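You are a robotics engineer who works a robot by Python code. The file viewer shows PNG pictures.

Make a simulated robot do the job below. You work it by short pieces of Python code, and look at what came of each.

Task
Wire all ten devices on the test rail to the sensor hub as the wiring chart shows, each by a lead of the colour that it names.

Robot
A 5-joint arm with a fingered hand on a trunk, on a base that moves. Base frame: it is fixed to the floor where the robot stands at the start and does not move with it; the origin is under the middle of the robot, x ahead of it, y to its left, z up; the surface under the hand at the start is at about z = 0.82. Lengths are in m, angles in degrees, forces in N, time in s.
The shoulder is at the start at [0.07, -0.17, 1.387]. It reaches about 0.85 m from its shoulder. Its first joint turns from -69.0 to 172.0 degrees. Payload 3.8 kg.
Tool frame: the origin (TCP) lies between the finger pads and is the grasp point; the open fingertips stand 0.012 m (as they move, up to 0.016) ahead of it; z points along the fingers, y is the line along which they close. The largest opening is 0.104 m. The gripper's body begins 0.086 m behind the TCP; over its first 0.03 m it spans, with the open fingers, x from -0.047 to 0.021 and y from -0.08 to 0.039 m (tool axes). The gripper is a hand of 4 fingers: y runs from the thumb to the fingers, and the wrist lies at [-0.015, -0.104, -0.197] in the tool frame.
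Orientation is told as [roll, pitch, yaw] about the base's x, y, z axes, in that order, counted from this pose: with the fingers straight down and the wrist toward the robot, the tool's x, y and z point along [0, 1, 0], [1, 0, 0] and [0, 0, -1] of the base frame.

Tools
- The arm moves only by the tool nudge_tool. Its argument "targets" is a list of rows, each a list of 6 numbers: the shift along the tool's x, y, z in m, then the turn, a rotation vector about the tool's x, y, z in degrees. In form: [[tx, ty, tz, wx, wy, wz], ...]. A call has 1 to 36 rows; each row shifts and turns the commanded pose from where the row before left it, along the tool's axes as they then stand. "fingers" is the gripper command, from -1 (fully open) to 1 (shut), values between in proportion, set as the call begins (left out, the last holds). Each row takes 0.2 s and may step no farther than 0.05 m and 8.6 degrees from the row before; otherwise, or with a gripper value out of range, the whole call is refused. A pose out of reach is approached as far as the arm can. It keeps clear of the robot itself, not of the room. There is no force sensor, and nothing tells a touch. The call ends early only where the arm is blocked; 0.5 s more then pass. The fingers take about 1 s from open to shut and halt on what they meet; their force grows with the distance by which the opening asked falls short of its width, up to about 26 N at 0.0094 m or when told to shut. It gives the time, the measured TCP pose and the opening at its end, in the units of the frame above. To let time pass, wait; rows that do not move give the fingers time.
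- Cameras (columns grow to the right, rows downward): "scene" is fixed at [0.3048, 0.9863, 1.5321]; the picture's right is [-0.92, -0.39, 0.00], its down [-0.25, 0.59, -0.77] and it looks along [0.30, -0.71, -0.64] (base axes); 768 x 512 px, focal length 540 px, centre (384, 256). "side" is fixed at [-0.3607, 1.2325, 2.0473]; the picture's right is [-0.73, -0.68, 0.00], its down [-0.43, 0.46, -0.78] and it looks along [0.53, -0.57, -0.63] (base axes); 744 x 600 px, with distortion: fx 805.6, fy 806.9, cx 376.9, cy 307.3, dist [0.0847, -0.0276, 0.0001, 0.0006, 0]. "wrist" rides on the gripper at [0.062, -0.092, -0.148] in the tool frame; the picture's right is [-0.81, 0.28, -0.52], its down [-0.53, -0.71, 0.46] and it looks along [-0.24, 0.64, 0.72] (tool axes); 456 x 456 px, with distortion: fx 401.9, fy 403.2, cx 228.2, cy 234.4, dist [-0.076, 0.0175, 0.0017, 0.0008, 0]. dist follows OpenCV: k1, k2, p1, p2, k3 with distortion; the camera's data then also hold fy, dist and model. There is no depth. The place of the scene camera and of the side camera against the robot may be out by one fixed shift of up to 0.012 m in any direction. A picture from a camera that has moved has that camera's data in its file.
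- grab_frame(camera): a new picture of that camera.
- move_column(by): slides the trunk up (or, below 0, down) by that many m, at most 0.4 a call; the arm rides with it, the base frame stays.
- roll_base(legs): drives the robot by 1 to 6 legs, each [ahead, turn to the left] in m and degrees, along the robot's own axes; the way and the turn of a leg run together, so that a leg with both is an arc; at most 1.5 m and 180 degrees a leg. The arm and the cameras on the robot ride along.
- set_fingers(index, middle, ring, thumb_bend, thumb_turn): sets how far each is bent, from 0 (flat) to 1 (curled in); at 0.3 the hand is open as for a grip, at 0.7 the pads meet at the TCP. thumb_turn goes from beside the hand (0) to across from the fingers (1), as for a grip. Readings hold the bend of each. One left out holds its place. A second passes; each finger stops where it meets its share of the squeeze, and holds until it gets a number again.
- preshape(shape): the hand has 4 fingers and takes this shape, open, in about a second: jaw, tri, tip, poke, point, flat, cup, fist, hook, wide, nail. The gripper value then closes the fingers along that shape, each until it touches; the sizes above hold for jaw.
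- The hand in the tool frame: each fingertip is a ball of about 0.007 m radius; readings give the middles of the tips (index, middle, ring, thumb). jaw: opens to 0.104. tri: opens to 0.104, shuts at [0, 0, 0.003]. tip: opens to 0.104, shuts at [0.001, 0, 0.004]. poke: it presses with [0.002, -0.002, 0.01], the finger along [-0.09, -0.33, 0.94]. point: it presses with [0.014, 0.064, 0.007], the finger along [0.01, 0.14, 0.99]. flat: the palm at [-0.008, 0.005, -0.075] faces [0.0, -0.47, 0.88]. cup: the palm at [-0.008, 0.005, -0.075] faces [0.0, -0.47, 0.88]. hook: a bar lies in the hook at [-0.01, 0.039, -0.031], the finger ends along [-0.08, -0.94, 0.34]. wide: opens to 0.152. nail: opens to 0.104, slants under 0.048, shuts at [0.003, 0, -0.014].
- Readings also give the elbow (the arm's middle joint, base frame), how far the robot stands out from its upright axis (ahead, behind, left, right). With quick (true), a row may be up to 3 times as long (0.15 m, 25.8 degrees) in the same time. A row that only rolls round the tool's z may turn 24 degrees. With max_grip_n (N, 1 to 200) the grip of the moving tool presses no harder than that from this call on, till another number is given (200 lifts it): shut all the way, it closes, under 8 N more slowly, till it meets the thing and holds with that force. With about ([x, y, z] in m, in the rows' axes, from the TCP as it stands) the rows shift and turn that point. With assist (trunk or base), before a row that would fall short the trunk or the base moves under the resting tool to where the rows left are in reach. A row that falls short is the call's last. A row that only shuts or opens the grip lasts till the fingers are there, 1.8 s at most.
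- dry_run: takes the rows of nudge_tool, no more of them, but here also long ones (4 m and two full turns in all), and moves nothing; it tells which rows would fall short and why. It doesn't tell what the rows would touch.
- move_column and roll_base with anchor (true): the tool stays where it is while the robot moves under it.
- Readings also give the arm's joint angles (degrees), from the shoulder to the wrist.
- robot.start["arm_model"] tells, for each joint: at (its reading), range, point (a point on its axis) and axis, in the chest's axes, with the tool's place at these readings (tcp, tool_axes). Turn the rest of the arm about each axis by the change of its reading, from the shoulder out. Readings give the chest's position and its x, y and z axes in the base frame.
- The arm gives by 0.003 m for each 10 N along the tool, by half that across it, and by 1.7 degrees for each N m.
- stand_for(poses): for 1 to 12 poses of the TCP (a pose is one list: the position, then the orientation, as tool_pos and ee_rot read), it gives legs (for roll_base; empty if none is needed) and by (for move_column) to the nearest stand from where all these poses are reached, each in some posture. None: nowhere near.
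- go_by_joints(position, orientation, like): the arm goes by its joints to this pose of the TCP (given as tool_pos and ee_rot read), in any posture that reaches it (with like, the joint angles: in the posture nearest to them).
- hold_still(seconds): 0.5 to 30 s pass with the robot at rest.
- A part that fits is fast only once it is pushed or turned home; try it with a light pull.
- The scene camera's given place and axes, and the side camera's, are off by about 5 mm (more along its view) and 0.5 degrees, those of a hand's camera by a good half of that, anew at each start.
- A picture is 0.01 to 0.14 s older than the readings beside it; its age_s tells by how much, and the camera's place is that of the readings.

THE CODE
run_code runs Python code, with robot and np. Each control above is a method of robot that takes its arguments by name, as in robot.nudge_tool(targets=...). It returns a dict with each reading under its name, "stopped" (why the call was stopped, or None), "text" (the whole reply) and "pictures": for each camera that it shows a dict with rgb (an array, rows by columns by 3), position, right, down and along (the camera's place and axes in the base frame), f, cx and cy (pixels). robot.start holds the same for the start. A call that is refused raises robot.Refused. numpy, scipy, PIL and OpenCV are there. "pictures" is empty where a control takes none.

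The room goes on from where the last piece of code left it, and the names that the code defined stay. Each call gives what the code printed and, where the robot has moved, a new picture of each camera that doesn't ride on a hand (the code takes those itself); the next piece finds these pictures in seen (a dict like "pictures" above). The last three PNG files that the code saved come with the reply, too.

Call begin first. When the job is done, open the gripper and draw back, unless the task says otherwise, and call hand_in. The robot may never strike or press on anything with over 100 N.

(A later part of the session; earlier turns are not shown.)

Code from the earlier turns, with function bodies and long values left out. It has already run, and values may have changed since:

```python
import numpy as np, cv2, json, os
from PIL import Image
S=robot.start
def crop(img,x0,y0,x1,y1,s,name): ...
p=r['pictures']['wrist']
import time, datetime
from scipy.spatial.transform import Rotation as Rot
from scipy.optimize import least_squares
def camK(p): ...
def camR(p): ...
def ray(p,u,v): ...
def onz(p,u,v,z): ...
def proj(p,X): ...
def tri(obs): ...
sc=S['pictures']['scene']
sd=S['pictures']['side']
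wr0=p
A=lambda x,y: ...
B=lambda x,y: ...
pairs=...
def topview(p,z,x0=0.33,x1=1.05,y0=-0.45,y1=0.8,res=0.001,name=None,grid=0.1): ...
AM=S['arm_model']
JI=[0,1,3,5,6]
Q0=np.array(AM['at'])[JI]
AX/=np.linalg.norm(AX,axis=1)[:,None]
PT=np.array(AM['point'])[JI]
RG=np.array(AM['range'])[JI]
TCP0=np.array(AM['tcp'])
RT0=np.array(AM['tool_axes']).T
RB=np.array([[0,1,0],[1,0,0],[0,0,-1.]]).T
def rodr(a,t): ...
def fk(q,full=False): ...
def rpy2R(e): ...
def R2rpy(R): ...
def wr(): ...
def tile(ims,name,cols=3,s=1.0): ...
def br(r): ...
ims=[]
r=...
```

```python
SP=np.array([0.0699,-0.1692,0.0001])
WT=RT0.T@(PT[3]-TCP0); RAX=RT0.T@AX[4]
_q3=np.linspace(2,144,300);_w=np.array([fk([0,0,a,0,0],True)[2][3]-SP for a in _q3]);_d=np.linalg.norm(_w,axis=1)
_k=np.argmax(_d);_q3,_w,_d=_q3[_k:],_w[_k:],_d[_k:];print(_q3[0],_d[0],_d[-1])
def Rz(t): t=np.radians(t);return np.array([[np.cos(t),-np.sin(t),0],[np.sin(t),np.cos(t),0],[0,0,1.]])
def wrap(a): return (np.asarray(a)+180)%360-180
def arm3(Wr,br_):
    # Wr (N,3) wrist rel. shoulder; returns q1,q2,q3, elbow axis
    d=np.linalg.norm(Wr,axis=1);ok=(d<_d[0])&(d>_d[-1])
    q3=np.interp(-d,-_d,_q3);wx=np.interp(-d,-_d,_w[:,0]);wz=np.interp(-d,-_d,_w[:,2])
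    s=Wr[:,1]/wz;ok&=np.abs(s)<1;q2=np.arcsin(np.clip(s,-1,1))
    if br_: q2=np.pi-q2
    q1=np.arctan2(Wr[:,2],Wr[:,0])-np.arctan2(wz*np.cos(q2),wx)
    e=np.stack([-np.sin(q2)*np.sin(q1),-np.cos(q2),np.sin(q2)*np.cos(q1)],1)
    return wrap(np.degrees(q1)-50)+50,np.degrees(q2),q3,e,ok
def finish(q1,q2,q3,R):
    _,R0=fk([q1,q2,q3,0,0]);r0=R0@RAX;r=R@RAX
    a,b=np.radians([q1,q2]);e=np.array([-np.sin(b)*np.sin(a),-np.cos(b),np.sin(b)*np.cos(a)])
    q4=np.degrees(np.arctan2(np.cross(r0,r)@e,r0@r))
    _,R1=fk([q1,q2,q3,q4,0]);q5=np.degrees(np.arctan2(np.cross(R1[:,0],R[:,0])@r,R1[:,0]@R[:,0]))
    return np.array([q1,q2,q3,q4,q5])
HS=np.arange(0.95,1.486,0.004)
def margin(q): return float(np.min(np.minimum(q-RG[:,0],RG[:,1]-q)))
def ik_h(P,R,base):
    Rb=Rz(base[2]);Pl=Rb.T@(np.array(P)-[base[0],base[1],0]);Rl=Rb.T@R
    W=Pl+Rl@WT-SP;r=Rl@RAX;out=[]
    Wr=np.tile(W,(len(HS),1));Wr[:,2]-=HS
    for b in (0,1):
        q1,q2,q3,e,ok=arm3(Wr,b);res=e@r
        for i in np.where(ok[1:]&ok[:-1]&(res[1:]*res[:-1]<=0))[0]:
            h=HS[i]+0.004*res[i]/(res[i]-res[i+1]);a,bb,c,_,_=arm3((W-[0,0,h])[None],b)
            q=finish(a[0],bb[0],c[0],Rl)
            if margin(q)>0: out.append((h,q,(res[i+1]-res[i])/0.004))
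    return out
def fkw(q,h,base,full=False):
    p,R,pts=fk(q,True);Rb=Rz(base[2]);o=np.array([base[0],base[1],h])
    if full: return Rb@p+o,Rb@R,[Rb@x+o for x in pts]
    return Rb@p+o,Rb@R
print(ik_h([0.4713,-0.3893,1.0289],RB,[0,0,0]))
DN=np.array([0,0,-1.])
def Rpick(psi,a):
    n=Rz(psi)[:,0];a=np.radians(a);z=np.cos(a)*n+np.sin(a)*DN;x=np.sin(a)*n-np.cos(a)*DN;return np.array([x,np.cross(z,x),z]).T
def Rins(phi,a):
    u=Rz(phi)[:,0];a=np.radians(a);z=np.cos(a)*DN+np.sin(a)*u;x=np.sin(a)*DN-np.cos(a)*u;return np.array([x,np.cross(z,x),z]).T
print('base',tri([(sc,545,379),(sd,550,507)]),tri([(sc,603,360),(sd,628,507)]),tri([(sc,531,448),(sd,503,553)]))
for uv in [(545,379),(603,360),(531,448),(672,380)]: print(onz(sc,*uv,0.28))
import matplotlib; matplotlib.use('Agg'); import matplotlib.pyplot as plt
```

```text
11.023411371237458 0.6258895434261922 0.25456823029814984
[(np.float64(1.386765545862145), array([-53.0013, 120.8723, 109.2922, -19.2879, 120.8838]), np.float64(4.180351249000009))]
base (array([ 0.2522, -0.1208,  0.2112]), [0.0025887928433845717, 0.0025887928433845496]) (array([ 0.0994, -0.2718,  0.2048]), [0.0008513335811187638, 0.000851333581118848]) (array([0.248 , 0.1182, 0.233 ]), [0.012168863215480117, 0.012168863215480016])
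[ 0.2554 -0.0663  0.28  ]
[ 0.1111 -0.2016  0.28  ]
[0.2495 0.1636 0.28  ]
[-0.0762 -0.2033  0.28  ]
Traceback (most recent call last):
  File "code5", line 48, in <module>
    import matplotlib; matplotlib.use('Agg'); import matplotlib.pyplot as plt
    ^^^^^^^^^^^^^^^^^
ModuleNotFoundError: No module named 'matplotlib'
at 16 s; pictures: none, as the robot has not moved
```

```python
def table_map(P,R,label,heads,bxs,bys):
    print(label)
    for th in heads:
        rows=[]
        for bx in bxs:
            s=''
            for by in bys:
                sol=ik_h(P,R,[bx,by,th])
                if sol:
                    h,q,sl=max(sol,key=lambda t:margin(t[1]));s+=' %3d/%2d'%(h*100,min(99,margin(q)))
                else: s+='   .   '
            if s.strip(' .'): rows.append('  th%4d bx%5.2f|'%(th,bx)+s)
        print('\n'.join(rows))
bys=np.arange(0.6,-0.61,-0.1);print(' '*17,''.join('%7.1f'%b for b in bys))
t0=time.time()
table_map([0.47,0,0.82],Rpick(180,55),'pick180',[0,30,60,90,120],[-0.1,0,0.1],bys)
table_map([0.55,0,0.82],Rpick(90,55),'pick90',[-30,0,30,60],[-0.1,0,0.1],bys)
table_map([0.55,0,0.82],Rpick(-90,55),'pick-90',[-120,-90,-60,0,120,150,180],[-0.1,0,0.1],bys)
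table_map([0.88,0,0.89],Rins(0,55),'ins0',[0,30,60,90],[0,0.1,0.2],bys)
table_map([0.88,0,0.89],Rins(-30,55),'ins-30',[-30,0,30,60],[0,0.1,0.2],bys)
print(time.time()-t0)
```

```text
0.6    0.5    0.4    0.3    0.2    0.1    0.0   -0.1   -0.2   -0.3   -0.4   -0.5   -0.6
pick180
  th   0 bx 0.10|   .      .      .    104/ 5   .      .      .      .      .      .      .      .      .   
  th  30 bx-0.10|   .      .      .      .     96/14   .      .      .      .      .      .      .      .   
  th  30 bx 0.00|   .      .      .      .    116/ 0 110/13   .      .      .      .      .      .      .   
  th  30 bx 0.10|   .      .      .      .      .    118/ 3 103/19   .      .      .      .      .      .   
  th  60 bx-0.10|   .      .      .      .      .      .    117/ 6 112/15  97/29   .      .      .      .   
  th  60 bx 0.00|   .      .      .      .      .      .      .    120/ 9 110/22   .      .      .      .   
  th  60 bx 0.10|   .      .      .      .      .      .      .      .    112/20   .      .      .      .   
  th  90 bx-0.10|   .      .      .      .      .      .    123/ 2 125/ 6 123/11   .    108/22   .      .   
  th  90 bx 0.00|   .      .      .      .      .      .      .    132/ 2 130/ 8 125/13   .    102/29   .   
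  th  90 bx 0.10|   .      .      .      .      .      .      .      .    131/ 5 127/12   .    106/29   .   
  th 120 bx 0.00|   .      .      .      .      .      .      .      .    136/17 135/19 131/21 125/22 112/24
  th 120 bx 0.10|   .      .      .      .      .    132/ 3 139/ 9 142/13 143/16 141/18 137/20 131/22 122/23
pick90

  th   0 bx 0.10|   .    109/24 113/23 111/26 102/14   .      .      .      .      .      .      .      .   
  th  30 bx-0.10|   .      .      .    118/25   .    111/22 102/ 0   .      .    122/17   .      .      .   
  th  30 bx 0.00|   .    115/22 126/23 128/22 126/23 119/24 107/12   .      .      .      .      .      .   
  th  30 bx 0.10|   .    125/22 133/21 136/20 134/20 127/21   .      .    136/13   .      .      .      .   
  th  60 bx-0.10|   .      .      .      .    137/22 140/39 138/38 125/29   .    114/ 3 132/41   .      .   
  th  60 bx 0.00|   .      .    122/17   .      .      .      .      .    130/40 126/41 102/17   .      .   
  th  60 bx 0.10|   .      .    126/ 7 141/ 1   .      .      .      .    115/ 2   .      .      .      .   
pick-90







ins0

  th  30 bx 0.10|   .      .      .    106/39 104/41   .      .      .      .      .      .      .      .   
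  th  30 bx 0.20|   .      .    123/35 126/35 123/35 113/34  95/15   .      .    101/11   .      .      .   
  th  60 bx 0.00|   .      .      .      .    113/14 121/37 117/39 108/34  97/24   .      .      .      .   
  th  60 bx 0.10|   .      .      .      .      .    139/34 137/48 123/42 109/31 103/12   .      .      .   
  th  60 bx 0.20|   .      .      .      .      .      .      .      .    140/55 139/45 125/41   .      .   
  th  90 bx 0.00|   .      .      .      .      .      .    122/ 4   .    129/16 120/38 107/17   .      .   
  th  90 bx 0.10|   .      .      .      .      .      .      .      .      .      .      .    113/ 1   .   
  th  90 bx 0.20|   .      .      .      .      .      .      .      .      .      .      .    126/68 119/51
ins-30


  th  30 bx 0.00|   .      .      .      .     95/14  99/ 2   .      .      .      .      .      .      .   
  th  30 bx 0.10|   .    106/36   .    113/35 108/30 107/11 126/42   .      .      .      .      .      .   
  th  30 bx 0.20| 113/18 129/40 135/47 137/51 138/57 130/46 115/29   .      .      .      .      .      .   
  th  60 bx 0.00|   .      .      .      .    129/30 126/46 116/18 129/46 115/57   .      .      .      .   
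  th  60 bx 0.10|   .      .      .      .      .      .      .    122/52 112/44   .      .      .      .   
  th  60 bx 0.20|   .    100/12   .      .      .      .      .    118/25 104/19   .      .      .      .   
0.8455452919006348
at 16 s; pictures: none, as the robot has not moved
```

```python
ST={}
def upd(r):
    if 'tool_pos' in r:
        ST['r']=r;ST['P']=np.array(r['tool_pos']);ST['R']=rpy2R(r['ee_rot']);ST['q']=np.array(r['joint angles'])[JI]
        c=r['chest position'];ax=r['chest axes'];ST['h']=c[2];ST['base']=np.array([c[0],c[1],np.degrees(np.arctan2(ax[0][1],ax[0][0]))])
    return r
def st():
    r=ST['r'];print('t',r['time'],'stop',r['stopped'],'P',ST['P'],'rpy',r['ee_rot'],'q',ST['q'],'h',ST['h'],'base',ST['base'],'open',r['opening'])
upd(r)
ZT=0.81
CAMT=np.array([0.062,-0.092,-0.148])
HSPH=np.array([[0,0.02,-0.02,.012],[0,-0.02,-0.02,.012],[0,0.03,-0.05,.014],[0,-0.035,-0.06,.018],[-0.012,0.025,-0.035,.012],[-0.03,0.025,-0.04,.012],[-0.013,-0.015,-0.10,.04],[-0.015,-0.06,-0.14,.045],[.062,-.092,-.148,.03],[-0.015,-0.104,-0.197,.05]])
def spheres(q,h,base):
    P,R,pts=fkw(q,h,base,True);E,W=pts[2],pts[3];Sh=pts[1]
    C=[P+R@s[:3] for s in HSPH]+[E+(W-E)*t for t in(0,.25,.5,.75)]+[Sh+(E-Sh)*t for t in (0.4,0.7)]
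    return np.array(C),np.r_[HSPH[:,3],.07,.065,.06,.05,.07,.07]
TY=np.radians(3.2)
def envdist(C):
    # table frame: u ahead, v left
    u=(C[:,0]-0.853)*np.cos(TY)+(C[:,1]-0.176)*np.sin(TY);v=-(C[:,0]-0.853)*np.sin(TY)+(C[:,1]-0.176)*np.cos(TY);z=C[:,2]
    def box(lo,hi,X=None):
        X=np.stack([u,v,z],1) if X is None else X;d=np.maximum(np.array(lo)-X,X-np.array(hi));return np.linalg.norm(np.maximum(d,0),axis=1)+np.minimum(d.max(1),0)
    ds=[box([-0.47,-2,0.74],[0.25,0.58,ZT]),box([-0.04,-0.46,0.7],[0.03,0.46,0.88]),box([-0.06,-0.1,0.7],[0.05,0.1,0.862]),0.24-u,box([-0.46,-1.1,0.7],[-0.1,-0.58,0.88]),box([-0.08,-1.1,0.7],[0.25,-0.6,1.15])]
    c,s=np.cos(np.radians(19)),np.sin(np.radians(19));X=np.stack([(u-0.069)*c-(z-0.892)*s,v,(u-0.069)*s+(z-0.892)*c],1)
    ds.append(box([0,-0.215,0],[0.2,0.215,0.31],X))
    return np.min(ds,0)
def clear(q,h,base):
    C,rr=spheres(q,h,base);return float((envdist(C)-rr).min())
def legs_to(b,b0=None,prefer=None):
    b0=ST['base'] if b0 is None else b0;d=np.array(b[:2])-b0[:2];L=np.linalg.norm(d)
    if L<0.008: return [[0,float(wrap(b[2]-b0[2]))]]
    a=np.degrees(np.arctan2(d[1],d[0]));opts=[]
    for sg,aa in((1,a),(-1,a+180)):
        t1=float(wrap(aa-b0[2]));t2=float(wrap(b[2]-aa));opts.append((abs(t1)+abs(t2),[[0,t1],[float(sg*L),0],[0,t2]]))
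    return [l for l in min(opts,key=lambda o:o[0])[1] if abs(l[0])>1e-3 or abs(l[1])>0.3]
def simlegs(legs,b0=None):
    b=np.array(ST['base'] if b0 is None else b0,float);out=[b.copy()]
    for s,t in legs:
        n=int(max(abs(s)/0.02,abs(t)/2))+1
        for i in range(n):
            b[2]+=t/n/2;b[:2]+=s/n*Rz(b[2])[:2,0];b[2]+=t/n/2;out.append(b.copy())
    return out
def roll(legs,minc=0.04):
    c=min(clear(ST['q'],ST['h'],b) for b in simlegs(legs));assert c>minc,('clearance',c)
    return upd(robot.roll_base(legs=legs))
r=upd(robot.preshape(shape='tip'))
print(clear(ST['q'],ST['h'],ST['base']))
r=roll([[0,60]]);st();print(r['text'])
tile([wr()['rgb']],'a.png',1,2)
```

```text
0.15924432107390626
t 20.5 stop None P [0.5708 0.2179 1.0286] rpy [-0.1, -0.1, 60.6] q [-53.  120.6 109.4 -19.4 120.6] h 1.3859 base [ 0.0009 -0.0015 60.5948] open 0.102
time: 20.5
tool_pos: [0.5708, 0.2179, 1.0286]
ee_rot: [-0.1, -0.1, 60.6]
opening: 0.102
shape: tip
bend: [0.31, 0.93, 0.95, 0.3, 0.97]
fingertips: [[0.0001, 0.0568, 0.0033], [-0.0091, -0.0039, -0.0466], [-0.0252, -0.0066, -0.055], [0.0002, -0.0608, 0.0022]]
joint angles: [-53.0, 120.6, 0.0, 109.4, 0.0, -19.4, 120.6]
elbow: [0.5121, -0.0304, 1.468]
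trunk travel left (down, up): [-0.839, 0.101]
robot x, y, heading: [0.0006, -0.0005, 60.5]
stands out: [0.536, 0.272, 0.309, 0.537]
chest position: [0.0009, -0.0015, 1.3859]
chest axes: [[0.491, 0.8712, 0.0003], [-0.8712, 0.491, 0.0006], [0.0004, -0.0005, 1.0]]
at 20 s; pictures: scene, side, a.png
```

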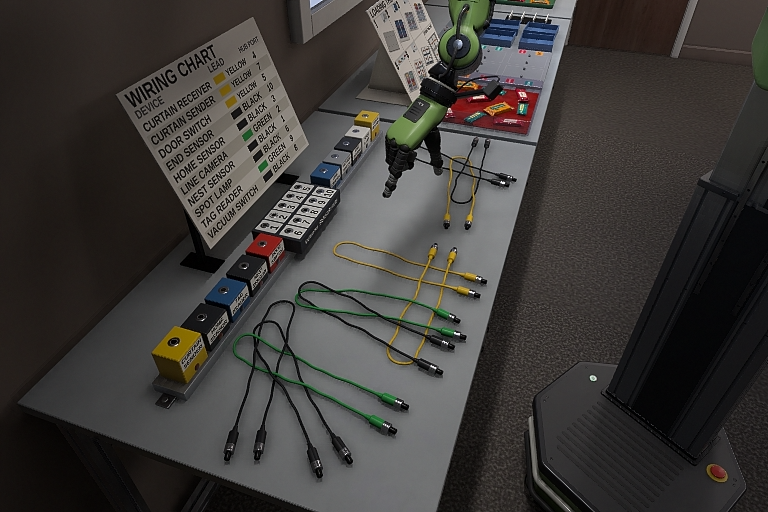

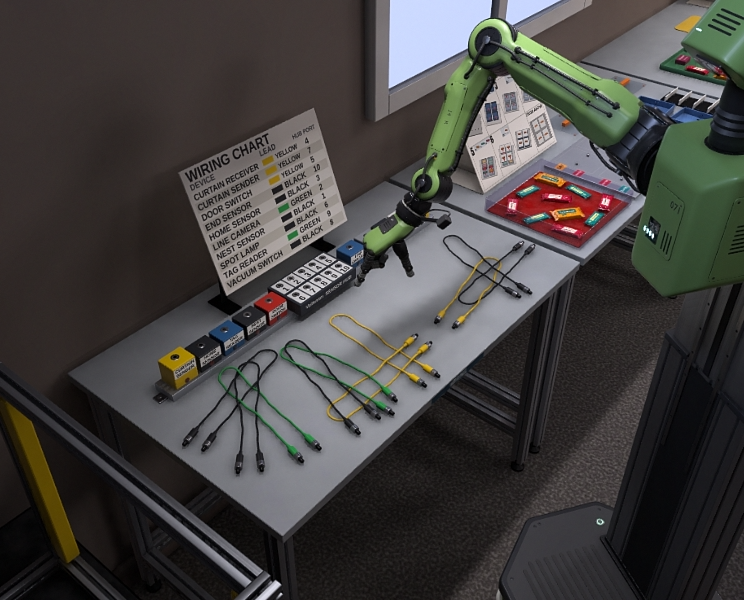

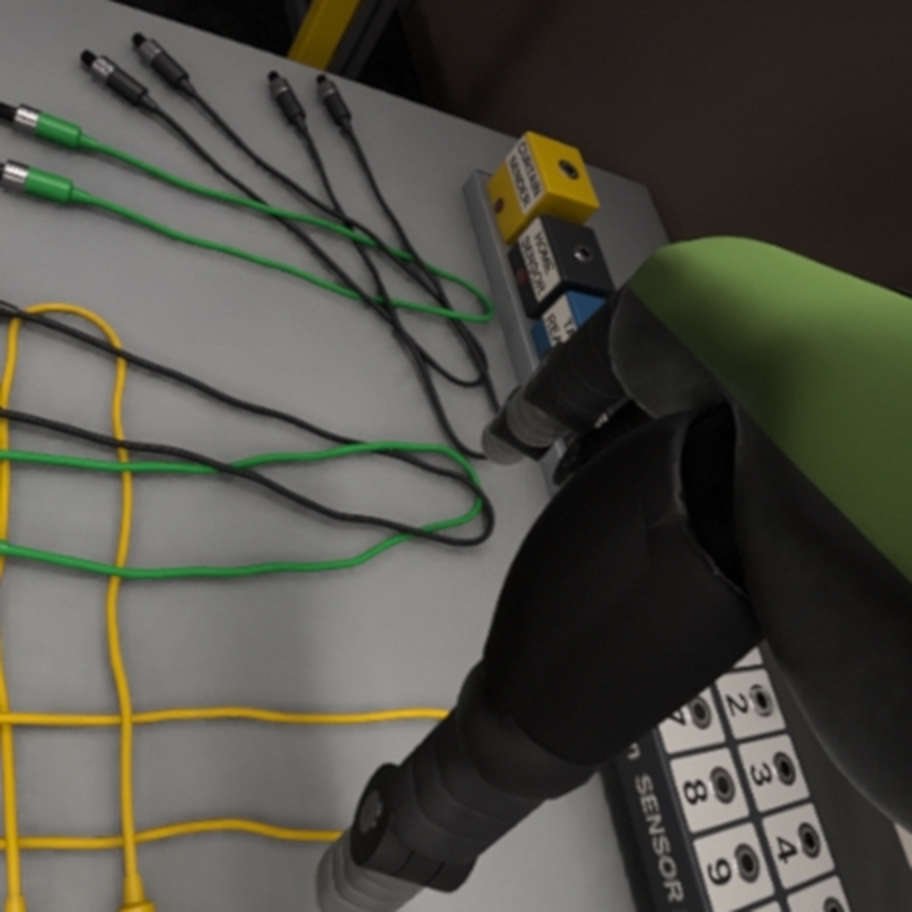

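```python
_p=wr0;_R0=rpy2R(S['ee_rot']);print(_R0.T@camR(_p),_R0.T@(_p['position']-np.array(S['tool_pos'])))
_p=wr();print(ST['R'].T@camR(_p),ST['R'].T@(_p['position']-ST['P']))
CRT=ST['R'].T@camR(_p);CPT=ST['R'].T@(_p['position']-ST['P'])
U_,_,V_=np.linalg.svd(CRT);CRT=U_@V_
def rel(P0,R0,P1,R1): return np.r_[R0.T@(P1-P0),Rot.from_matrix(R0.T@R1).as_rotvec(degrees=True)]
def rows_q(q0,q1,step=0.03,ang=5.):
    n=1
    while True:
        ss=np.linspace(0,1,n+1);ps=[fk(q0+(q1-q0)*s) for s in ss];rows=np.array([rel(*ps[i],*ps[i+1]) for i in range(n)])
        if np.linalg.norm(rows[:,:3],axis=1).max()<step and np.linalg.norm(rows[:,3:],axis=1).max()<ang: return rows
        n+=1
def send(rows,**k):
    rows=np.array(rows,float)
    for i in range(0,len(rows),36):
        r=upd(robot.nudge_tool(targets=rows[i:i+36].tolist(),**k))
        if r['stopped']: print('STOPPED',r['stopped']);break
    return r
def pathclear(q0,q1,h,base): return min(clear(q0+(q1-q0)*s,h,base) for s in np.linspace(0,1,25))
def movej(q,minc=0.02,step=0.03,ang=5.):
    q=np.array(q,float);c=pathclear(ST['q'],q,ST['h'],ST['base']);assert c>minc,('clearance',c)
    return send(rows_q(ST['q'],q,step,ang))
def column(h,minc=0.02):
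    c=clear(ST['q'],h,ST['base']);assert c>minc or h>ST['h'],('clearance',c)
    return upd(robot.move_column(by=float(h-ST['h'])))
def viewq(T,dist,h,base,elev=None,uv=(130,150),q0=None,az=None,minc=0.06,tries=12):
    T=np.array(T,float);q0=ST['q'] if q0 is None else np.array(q0,float)
    dc=np.array([(uv[0]-228.2)/402,(uv[1]-234.4)/403,1]);dc/=np.linalg.norm(dc);dt=CRT@dc
    def f(q):
        P,R=fkw(q,h,base);d=R@dt;c=P+R@CPT;e=list((c+d*dist-T)*100)
        if elev is not None: e.append(0.05*(np.degrees(np.arcsin(-d[2]))-elev))
        if az is not None: e.append(0.03*wrap(np.degrees(np.arctan2(d[1],d[0]))-az))
        e.append(200*max(0,minc-clear(q,h,base)));return np.r_[e,0.003*(q-q0)]
    rng=np.random.default_rng(0);best=None;lo=RG[:,0]+8;hi=RG[:,1]-8;lo[2]=25;lo[1]=10
    for k in range(tries):
        x0=np.clip(q0+(rng.normal(size=5)*35 if k else 0),lo+1,hi-1);s=least_squares(f,x0,bounds=(lo,hi),max_nfev=40,x_scale=20.)
        if best is None or s.cost<best.cost: best=s
    return best.x,best.cost
VIEWS=[]
def snap(tag=''):
    p=dict(wr());p['P']=ST['P'].copy();p['R']=ST['R'].copy();p['q']=ST['q'].copy();p['base']=ST['base'].copy();p['h']=ST['h'];p['tips']=np.array(ST['r']['fingertips']);p['tag']=tag;VIEWS.append(p);return p
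snap()
HUBC=np.array([0.862,0.176,0.86])
t0=time.time()
q,c=viewq(HUBC,0.28,ST['h'],ST['base'],elev=45);print(q,c,pathclear(ST['q'],q,ST['h'],ST['base']),time.time()-t0)
q,c=viewq(HUBC,0.28,1.2,ST['base'],elev=45);print(q,c,pathclear(ST['q'],q,ST['h'],ST['base']))
```

```text
[[-0.8104 -0.5332 -0.2425]
 [ 0.2769 -0.7136  0.6435]
 [-0.5162  0.4544  0.7259]] [ 0.0607 -0.0941 -0.1479]
[[-0.8116 -0.5318 -0.2417]
 [ 0.2763 -0.714   0.6435]
 [-0.5147  0.4554  0.7263]] [ 0.0622 -0.0939 -0.1478]
[ 15.2967  37.2767  66.4213 -70.4867  85.5584] 0.07932773224077526 0.06206975553663388 2.9619576930999756
[-55.607  115.1255  50.685   22.6192  80.2913] 0.03134856850296118 0.1205125351537661
at 20 s; pictures: none, as the robot has not moved
```

```python
roll([[0.17,0]]);st()
ims=[]
for el,az in [(60,30),(40,10)]:
    q,c=viewq(HUBC,0.27,ST['h'],ST['base'],elev=el,az=az,tries=6);print(q,c,pathclear(ST['q'],q,ST['h'],ST['base']))
    r=movej(q);st();print(fkw(ST['q'],ST['h'],ST['base'])[0]-ST['P']);ims.append(snap('hub')['rgb'])
    if r['stopped']:break
print(r['text'])
tile(ims,'a.png',2,1.6)
```

```text
t 22.4 stop None P [0.6524 0.3674 1.0269] rpy [0.0, 0.1, 60.8] q [-53.  120.6 109.4 -19.4 120.6] h 1.3865 base [ 0.0836  0.1471 60.7512] open 0.1019
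[-58.      93.6475  78.6513 -17.2089  67.7043] 0.3356750734779672 0.07815608601678438
t 25.5 stop None P [0.8542 0.0891 0.9639] rpy [-37.7, 10.5, 62.2] q [-58.1  93.6  78.4 -16.9  67.7] h 1.3867 base [ 0.0818  0.1456 60.7384] open 0.1019
[-0.0007 -0.0004 -0.    ]
[-44.6392  76.1737  87.3355 -37.9307  74.6222] 0.0236006251228409 0.0599905171154962
t 27.3 stop None P [0.8098 0.0839 0.933 ] rpy [-30.0, -4.5, 36.5] q [-44.7  76.4  87.6 -38.2  75. ] h 1.3867 base [ 0.0814  0.1461 60.7434] open 0.1019
[-0.0001 -0.0009  0.0014]
time: 27.3
tool_pos: [0.8098, 0.0839, 0.933]
ee_rot: [-30.0, -4.5, 36.5]
opening: 0.1019
shape: tip
bend: [0.31, 0.93, 0.95, 0.3, 0.97]
fingertips: [[0.0001, 0.0568, 0.0033], [-0.0091, -0.0039, -0.0466], [-0.0252, -0.0066, -0.055], [0.0002, -0.0608, 0.0022]]
joint angles: [-44.7, 76.4, 0.0, 87.6, 0.0, -38.2, 75.0]
elbow: [0.5334, -0.0655, 1.3094]
joints allow a turn about the tool's z of: [0.0, -20.0]
trunk travel left (down, up): [-0.839, 0.101]
robot x, y, heading: [0.0809, 0.1445, 60.6]
stands out: [0.362, 0.272, 0.309, 0.702]
chest position: [0.0814, 0.1461, 1.3867]
chest axes: [[0.4887, 0.8724, 0.0001], [-0.8724, 0.4887, 0.0002], [0.0001, -0.0002, 1.0]]
at 27 s; pictures: scene, side, a.png
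```

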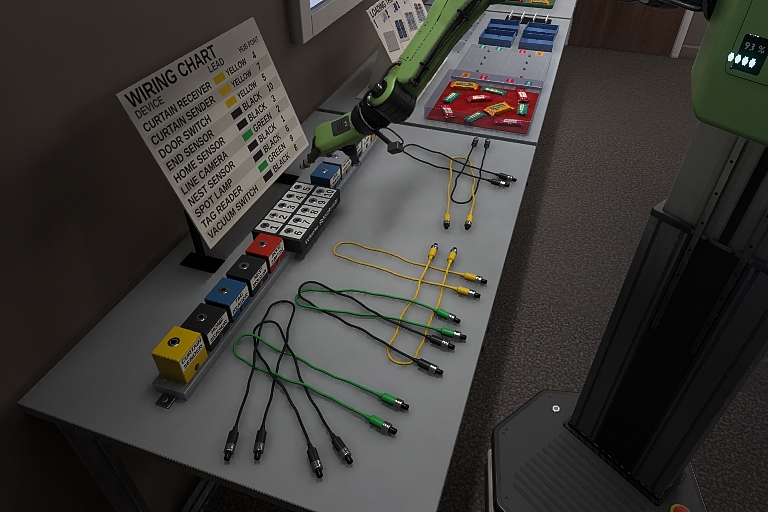

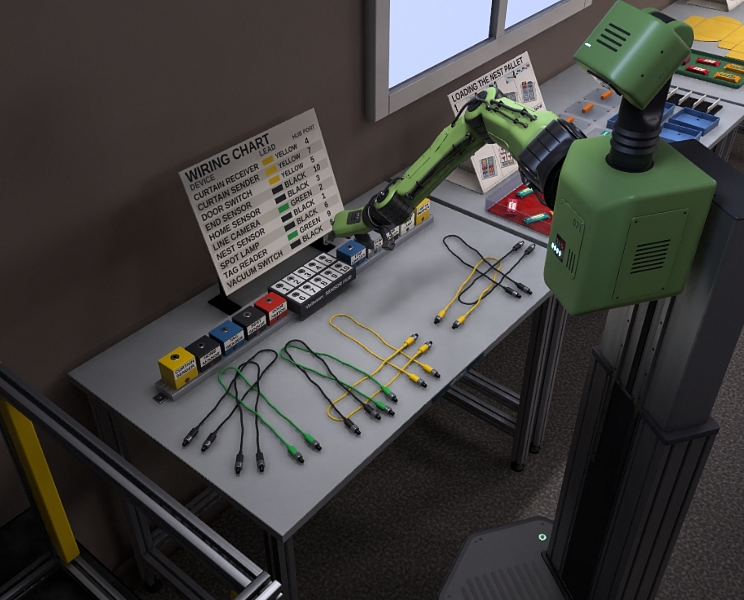

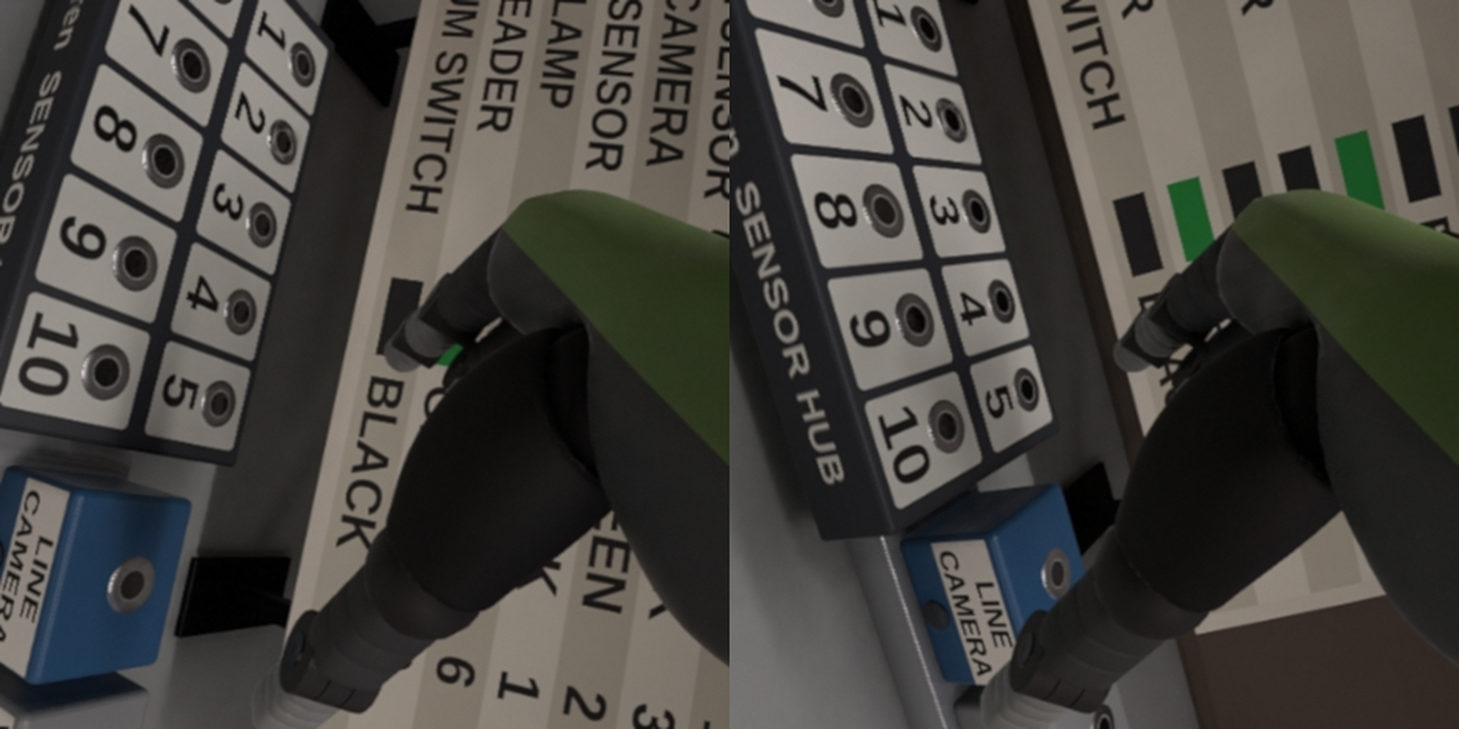

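```python
def fingers(v,n=3,**k): return upd(robot.nudge_tool(targets=[[0]*6]*n,fingers=v,**k))
fingers(0.45);st()
HSPH=np.vstack([HSPH,[0,0.022,0.003,.008],[0,-0.022,0.003,.008]])
def spheres(q,h,base):
    P,R,pts=fkw(q,h,base,True);E,W=pts[2],pts[3];Sh=pts[1]
    C=np.vstack([P+HSPH[:,:3]@R.T,E+np.outer([0,.25,.5,.75],W-E),Sh+np.outer([.4,.7],E-Sh)])
    return C,np.r_[HSPH[:,3],.07,.065,.06,.05,.07,.07]
ims=[]
for el,az,d,uv,h in [(55,40,0.32,(130,170),None),(70,60,0.33,(110,220),None),(60,0,0.34,(200,90),None),(50,70,0.33,(130,150),1.3),(40,40,0.30,(120,200),None),(30,10,0.30,(150,130),1.2),(50,20,0.3,(100,240),None),(45,-10,0.33,(140,140),None)]:
    if h: column(h)
    q,c=viewq(HUBC,d,ST['h'],ST['base'],elev=el,az=az,uv=uv,tries=4);pc=pathclear(ST['q'],q,ST['h'],ST['base']);print(q,c,pc)
    if pc<0.03 or clear(q,ST['h']-0.1,ST['base'])<-0.04: print('skip');continue
    r=movej(q);robot.hold_still(seconds=0.5);upd(robot.hold_still(seconds=0.5));st();ims.append(snap('hub')['rgb'])
    if r['stopped']:break
tile(ims,'a.png',4,0.9)
```

```text
t 29.4 stop None P [0.8103 0.0838 0.933 ] rpy [-30.0, -4.5, 36.7] q [-44.7  76.4  87.5 -38.   74.9] h 1.3867 base [ 0.0816  0.1461 60.7434] open 0.0303
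[-53.7175  93.0592 104.3433 -36.9081 -44.891 ] 0.18328181436690166 0.04538024437527522
t 36.7 stop None P [0.784  0.2061 1.0046] rpy [-43.6, 74.7, 152.6] q [-53.7  93.  104.6 -37.1 -44.9] h 1.3867 base [ 0.0816  0.1461 60.7434] open 0.0303
[-58.      87.9492 108.1053 -39.2904 -81.6198] 1.0921023183086156 0.09139284643834364
t 39.9 stop None P [0.7347 0.1877 0.9676] rpy [35.6, 68.6, -105.9] q [-58.3  88.5 108.2 -39.5 -81.3] h 1.3868 base [ 0.0827  0.1461 60.7434] open 0.0303
[ -58.       98.0114  107.9461  -36.4713 -105.9097] 0.0036033803558375506 0.09469616200873748
t 42.9 stop None P [0.7376 0.2573 0.9948] rpy [51.3, 53.1, -63.0] q [ -58.1   98.1  107.8  -36.3 -105.6] h 1.3868 base [ 0.0827  0.146  60.7434] open 0.0303
[-44.9975  88.9537 120.137  -64.9398 -60.0321] 1.6550018568253406 0.047130189197352124
t 48.9 stop None P [0.7522 0.231  0.9911] rpy [-136.5, 88.7, 58.8] q [-45.5  89.7 120.3 -65.1 -59. ] h 1.2988 base [ 0.0827  0.1459 60.7434] open 0.0304
[-46.7043  86.4263 114.8278 -56.3591 -59.9897] 0.256020703025786 0.0631439464377675
t 51.4 stop None P [0.7629 0.2136 0.955 ] rpy [-37.7, 85.9, 157.8] q [-48.   88.1 114.8 -56.4 -57.8] h 1.2991 base [ 0.0827  0.1458 60.7434] open 0.0304
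Traceback (most recent call last):
  File "code10", line 11, in <module>
    if h: column(h)
          ~~~~~~^^^
  File "code8", line 24, in column
    c=clear(ST['q'],h,ST['base']);assert c>minc or h>ST['h'],('clearance',c)
                                         ^^^^^^^^^^^^^^^^^^^
AssertionError: ('clearance', 0.005406575551237925)
at 51 s; pictures: scene, side
```

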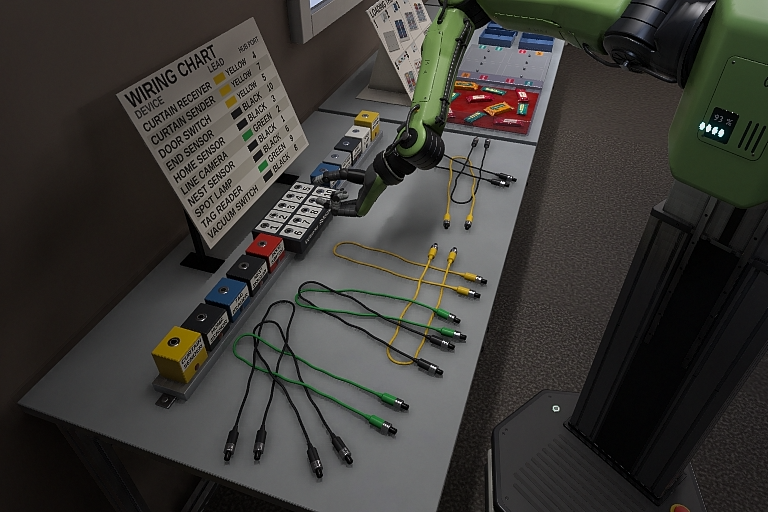

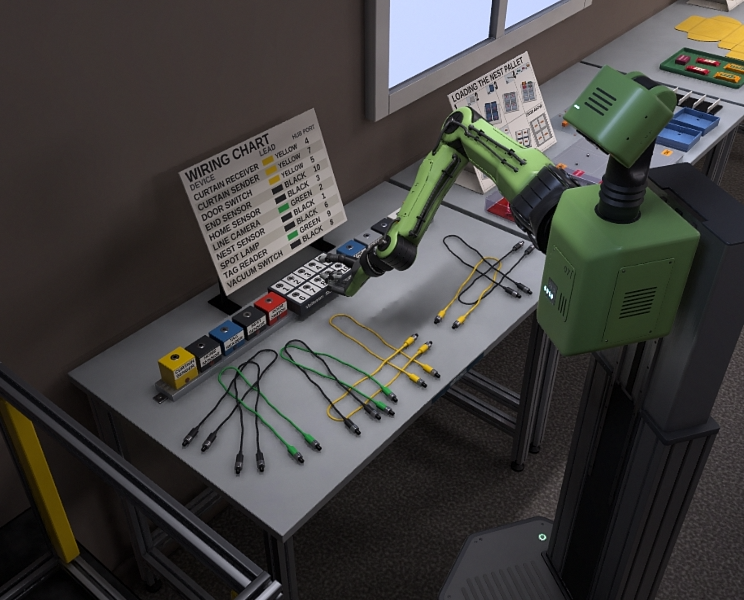

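```python
def goto(q,h,minc=0.02,**k):
    q=np.array(q,float);hh=max(h,ST['h'])
    while pathclear(ST['q'],q,hh,ST['base'])<=minc and hh<1.46: hh+=0.02
    assert pathclear(ST['q'],q,hh,ST['base'])>minc,'no clear path'
    if hh>ST['h']+0.002: column(hh)
    r=movej(q,minc,**k)
    if r['stopped']: return r
    if abs(h-ST['h'])>0.002: r=column(h,minc)
    return r
def settle(s=0.5): return upd(robot.hold_still(seconds=s))
for el,az,d,uv,h,q0 in [(30,10,0.30,(150,130),1.22,[-30,70,90,-40,70]),(45,20,0.32,(100,240),1.25,[-30,70,90,-40,30]),(40,-10,0.33,(140,140),1.3,[-30,70,90,-40,110]),(50,30,0.36,(120,130),1.38,[-50,90,90,-40,20])]:
    q,c=viewq(HUBC,d,h,ST['base'],elev=el,az=az,uv=uv,tries=1,q0=q0);print(q,c,clear(q,h,ST['base']))
    if clear(q,h,ST['base'])<0.04: print('skip');continue
    r=goto(q,h,0.03);settle();st();ims.append(snap('hub')['rgb'])
    if r['stopped']:break
tile(ims,'a.png',3,1)
```

```text
[-25.1936  64.2255 118.1583 -94.9296 129.3822] 17.406243389168704 0.0374516732563186
skip
[-55.5021  92.0677 124.431  -72.4661 -80.2071] 0.2473759622977453 0.059995502876794685
t 55.1 stop None P [0.7146 0.2024 0.9115] rpy [73.9, 64.1, -77.4] q [-56.1  92.9 124.4 -72.3 -79.1] h 1.2505 base [ 0.0829  0.1458 60.7434] open 0.0304
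[-29.9342  55.9864 118.5493 -82.3151 164.    ] 0.05005244850711112 0.06646495033026012
t 69.2 stop None P [0.6868 0.2183 0.8897] rpy [41.7, 9.2, -53.2] q [-29.6  55.7 118.5 -82.8 163.4] h 1.3001 base [ 0.0827  0.1451 60.7434] open 0.0304
[-47.8979  91.0467 116.0249 -57.0932 -40.7826] 0.1341687692548759 0.14430611894583883
t 82.1 stop None P [0.7602 0.2213 1.0455] rpy [-77.2, 74.8, 110.3] q [-47.   89.9 116.2 -57.2 -41.9] h 1.3783 base [ 0.084   0.1458 60.7434] open 0.0304
at 82 s; pictures: scene, side, a.png
```

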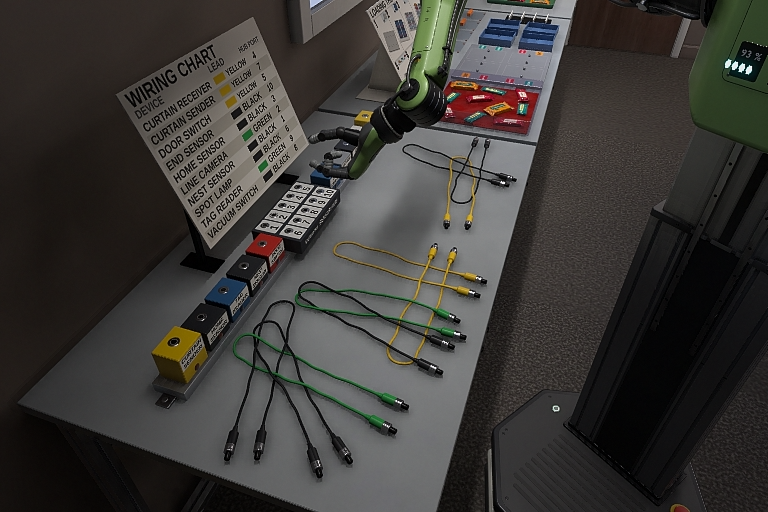

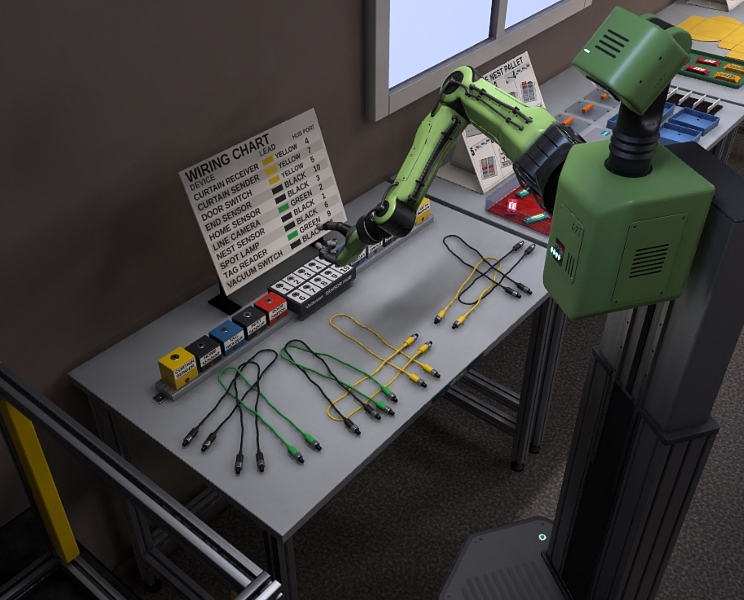

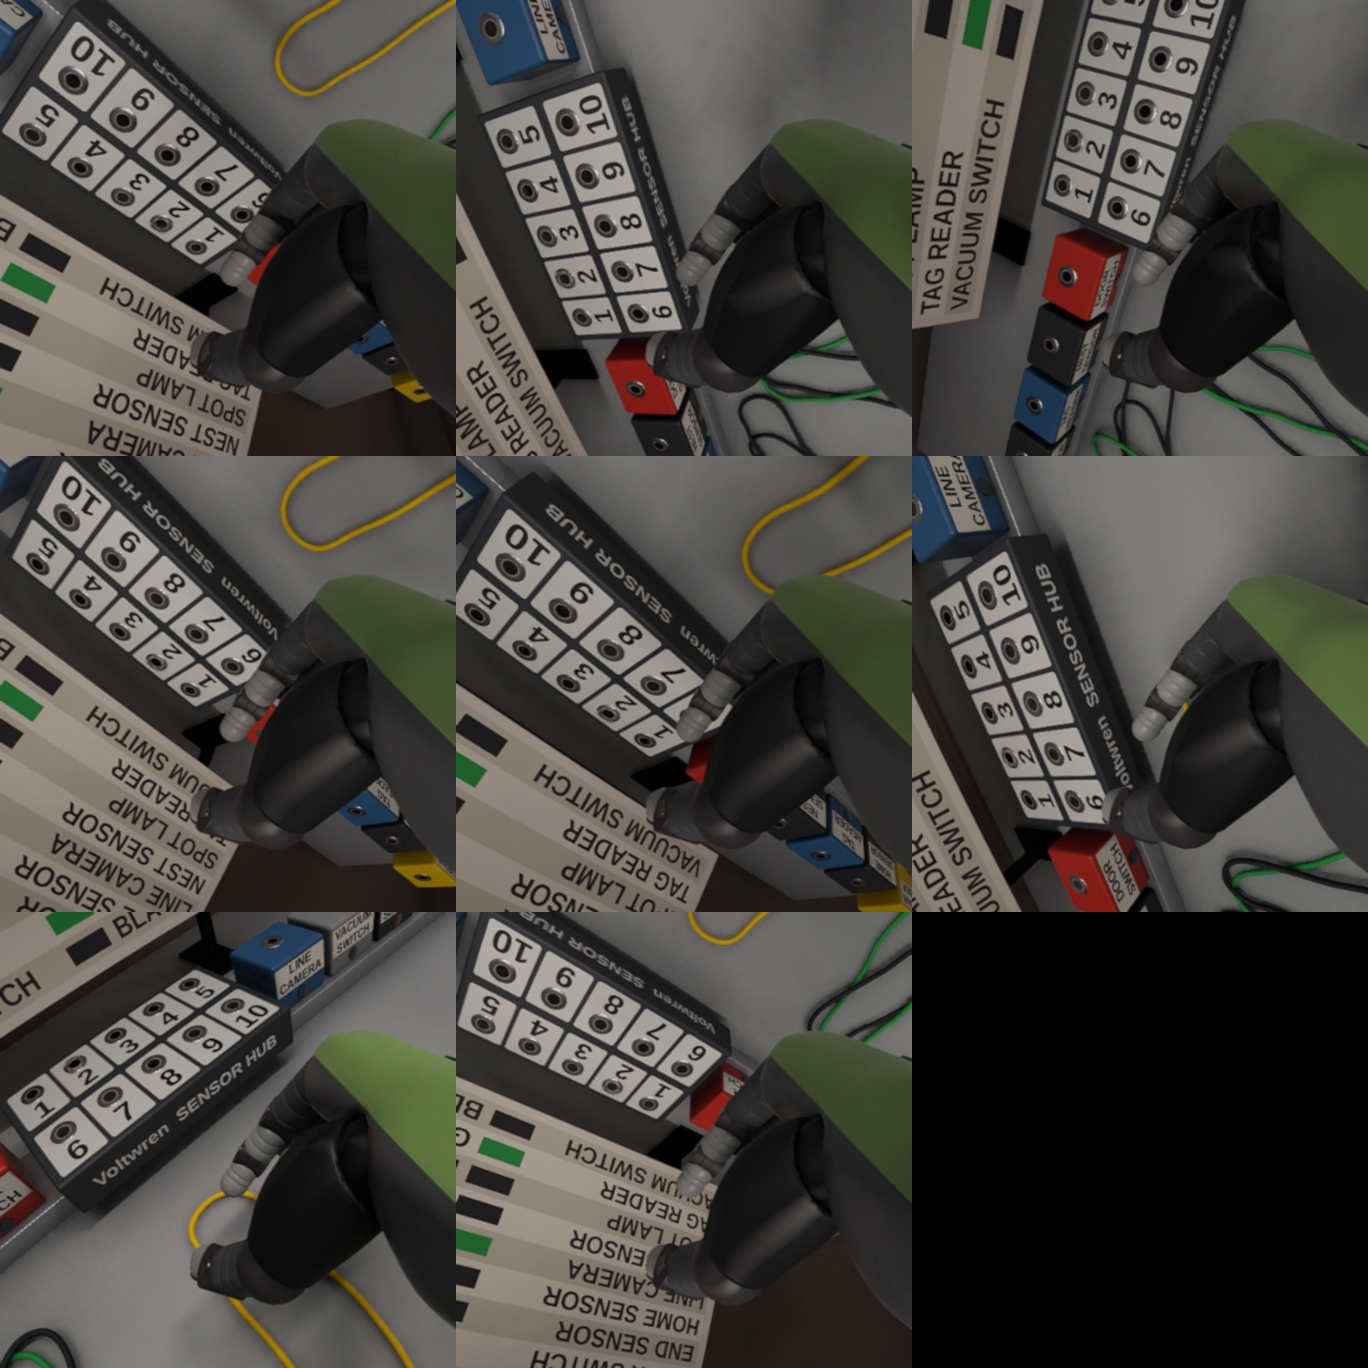

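```python
def projf(p,P):
    K,D=camK(p);Xc=(np.atleast_2d(P)-p['position'])@camR(p);x=Xc[:,0]/Xc[:,2];y=Xc[:,1]/Xc[:,2];r2=x*x+y*y
    f=1+D[0]*r2+D[1]*r2**2+D[4]*r2**3
    u=K[0,0]*(x*f+2*D[2]*x*y+D[3]*(r2+2*x*x))+K[0,2];v=K[1,1]*(y*f+D[2]*(r2+2*y*y)+2*D[3]*x*y)+K[1,2]
    bad=(Xc[:,2]<0.01)|(r2>1.5);u[bad]=-1000
    return np.stack([u,v],1)
def rect(p,C,hx,hy,res,yaw=0,img=None):
    # top view centred on C; up = +x(yaw), left = +y
    a=np.arange(hx,-hx-1e-9,-res);b=np.arange(hy,-hy-1e-9,-res);A_,B_=np.meshgrid(a,b,indexing='ij');Rr=Rz(yaw)
    P=np.array(C)+A_.reshape(-1,1)*Rr[:,0]+B_.reshape(-1,1)*Rr[:,1];uv=projf(p,P)
    return cv2.remap(p['rgb'] if img is None else img,uv[:,0].reshape(A_.shape).astype('f4'),uv[:,1].reshape(A_.shape).astype('f4'),cv2.INTER_CUBIC)
HV=[v for v in VIEWS if v['tag']=='hub']
tile([rect(v,[0.853,0.176,0.862],0.075,0.11,0.0005,3.2) for v in HV],'a.png',3)
for v in HV: print(v['R'].T@(v['position']-v['P']),Rot.from_matrix(CRT.T@v['R'].T@camR(v)).as_rotvec(degrees=True))
```

```text
[ 0.0621 -0.0918 -0.1468] [ 0.0801  0.2095 -0.0658]
[ 0.0601 -0.0926 -0.1471] [ 0.0788  0.1366 -0.0581]
[ 0.0624 -0.0892 -0.1484] [ 0.0209  0.1703 -0.0134]
[ 0.0614 -0.0921 -0.1476] [ 0.038   0.2175 -0.1208]
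[ 0.0603 -0.0921 -0.1488] [-0.0089  0.2108 -0.0125]
[ 0.061  -0.0922 -0.1488] [ 0.0781  0.2312 -0.1258]
[ 0.0609 -0.0915 -0.1491] [ 0.0411  0.1239 -0.0107]
[ 0.0615 -0.0903 -0.1499] [-0.0309  0.2475  0.0422]
[ 0.0603 -0.0925 -0.1485] [-0.1528  0.1904 -0.0111]
[ 0.0641 -0.0914 -0.147 ] [ 0.0017  0.2264 -0.0784]
at 82 s; pictures: a.png
```

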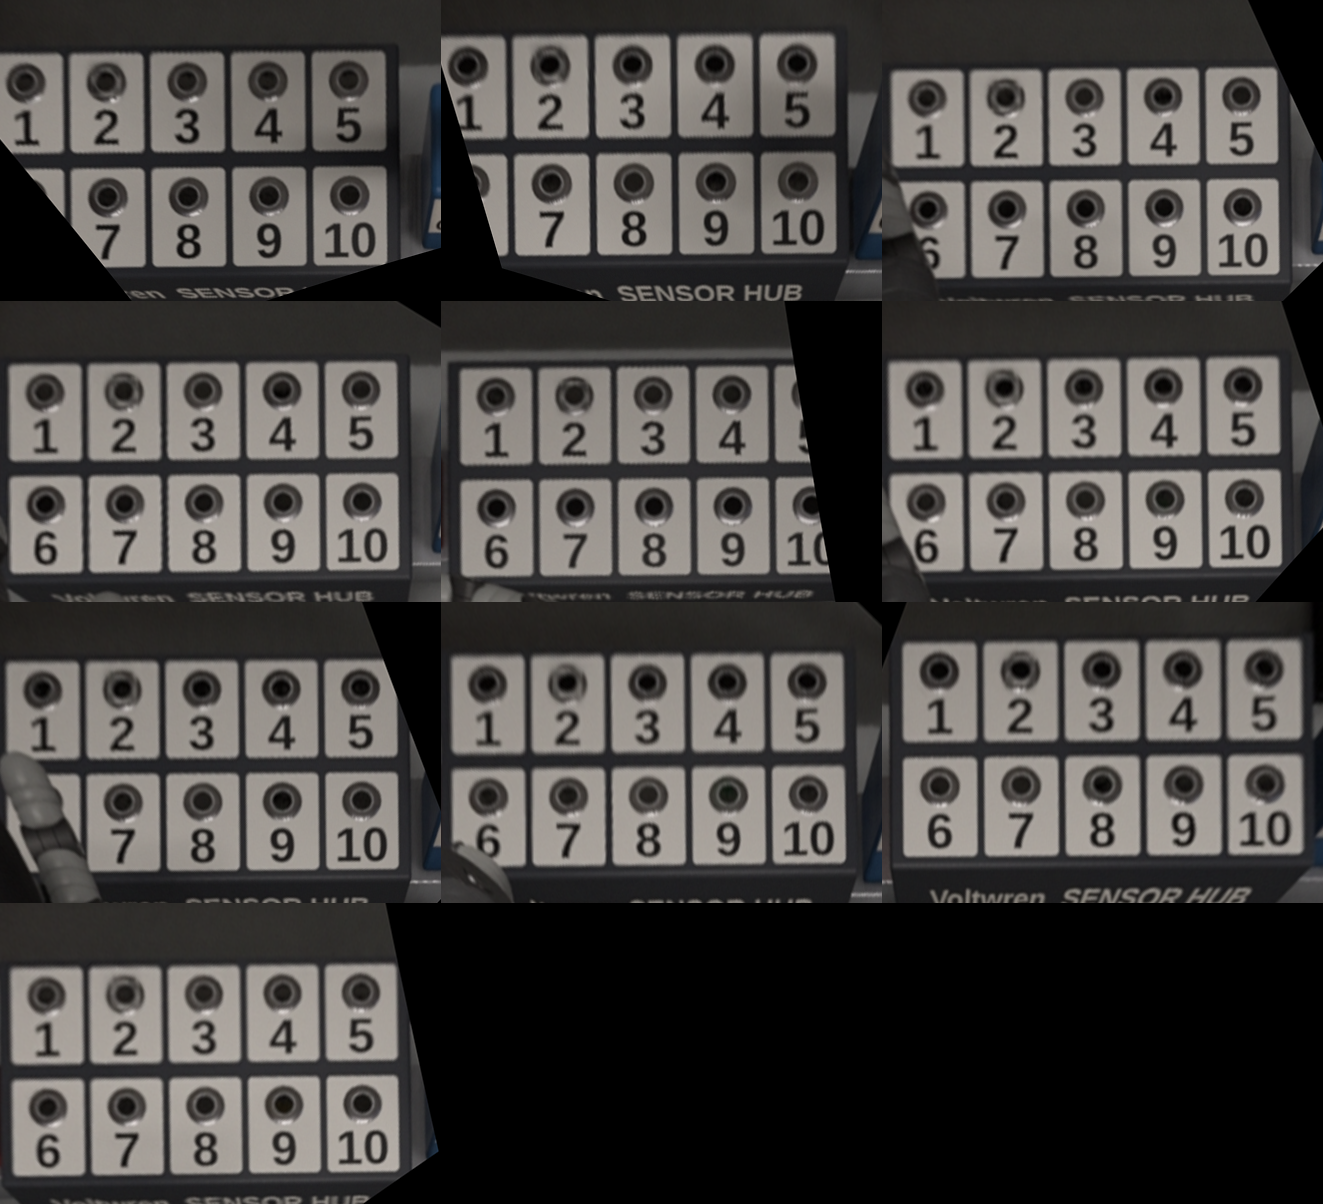

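```python
def gray(im): return cv2.cvtColor(im,cv2.COLOR_RGB2GRAY).astype('f4')
def peak(M):
    j,i=np.unravel_index(np.argmax(M),M.shape);dj=di=0
    if 0<j<M.shape[0]-1 and 0<i<M.shape[1]-1:
        dj=0.5*(M[j-1,i]-M[j+1,i])/(M[j-1,i]-2*M[j,i]+M[j+1,i]);di=0.5*(M[j,i-1]-M[j,i+1])/(M[j,i-1]-2*M[j,i]+M[j,i+1])
    return j+dj,i+di,M[j,i]
def corr(p,x):
    q=dict(p);R=camR(p);q['position']=p['position']+R@x[:3];R2=R@Rot.from_rotvec(x[3:6]).as_matrix();q['right'],q['down'],q['along']=R2.T;return q
YAW=3.2
def rc2w(C,hx,hy,res,yaw,row,col): return np.array(C)+Rz(yaw)@np.array([hx-row*res,hy-col*res,0])
NUM=np.array([rc2w([0.853,0.176,0.862],0.075,0.11,0.0005,3.2,r_,c_) for r_,c_ in [(137,45),(136,124),(136,203),(135,282),(135,361),(249,45),(248,125),(247,204),(247,283),(246,362)]])
xc=np.zeros(6)
for it in range(3):
    obs=[];res=0.00025;ref=corr(HV[3],xc)
    for k,C in enumerate(NUM):
        T=gray(rect(ref,C,0.012,0.021,res,YAW))
        for vi,v in enumerate(HV):
            vc=corr(v,xc);m=0.02 if it==0 else 0.004
            uvc=projf(vc,C+np.array([[.012,.02,0],[.012,-.02,0],[-.012,.02,0],[-.012,-.02,0]]))
            if it and (uvc.min()<2 or uvc.max()>453): continue
            I=gray(rect(vc,C,0.012+m,0.021+m,res,YAW));j,i,s=peak(cv2.matchTemplate(I,T,cv2.TM_CCOEFF_NORMED))
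            if s>0.9: obs.append((vi,k,projf(vc,rc2w(C,m,m,res,YAW,j,i))[0]))
    def f(x):
        X=x[6:].reshape(-1,3);cs=[corr(v,x[:6]) for v in HV];return np.concatenate([projf(cs[vi],X[k])[0]-uv for vi,k,uv in obs])
    s=least_squares(f,np.r_[xc,NUM.ravel()],loss='soft_l1',f_scale=1.0,x_scale=0.001);xc=s.x[:6];NUM=s.x[6:].reshape(-1,3)
    e=s.fun.reshape(-1,2);print(len(obs),'rms',np.sqrt((e**2).mean()),xc[:3],np.degrees(xc[3:]))
print(NUM)
for vi in range(len(HV)): print(vi,e[[o[0]==vi for o in obs]].mean(0),e[[o[0]==vi for o in obs]].std(0))
```

```text
89 rms 0.7639092230594307 [-0.002   0.0042  0.0022] [ 0.3402  0.0818 -0.0139]
85 rms 0.7440896820085543 [-0.0022  0.004   0.0024] [ 0.3218  0.1043 -0.0801]
85 rms 0.7435692159052875 [-0.0022  0.004   0.0024] [ 0.3213  0.1009 -0.074 ]
[[0.8481 0.2586 0.8711]
 [0.8506 0.2211 0.8716]
 [0.8527 0.1831 0.8717]
 [0.8551 0.1452 0.872 ]
 [0.8578 0.1075 0.8719]
 [0.795  0.2555 0.8711]
 [0.7974 0.217  0.871 ]
 [0.7999 0.1791 0.8713]
 [0.8019 0.1412 0.8716]
 [0.8045 0.1035 0.8715]]
0 [-0.3015  0.275 ] [0.1117 0.1092]
1 [0.159  0.0708] [0.2135 0.1928]
2 [-0.0565  1.1624] [0.1041 0.1035]
3 [ 0.4199 -0.4766] [0.096  0.2092]
4 [-0.9564  0.036 ] [0.2403 0.1733]
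5 [-0.2388 -1.638 ] [0.2781 0.0981]
6 [ 0.0201 -0.5214] [0.1399 0.3244]
7 [-0.6595  1.1213] [0.2727 0.1857]
8 [ 0.1493 -0.0116] [0.2414 0.144 ]
9 [ 1.5802 -0.202 ] [0.3101 0.1638]
at 82 s; pictures: none, as the robot has not moved
```

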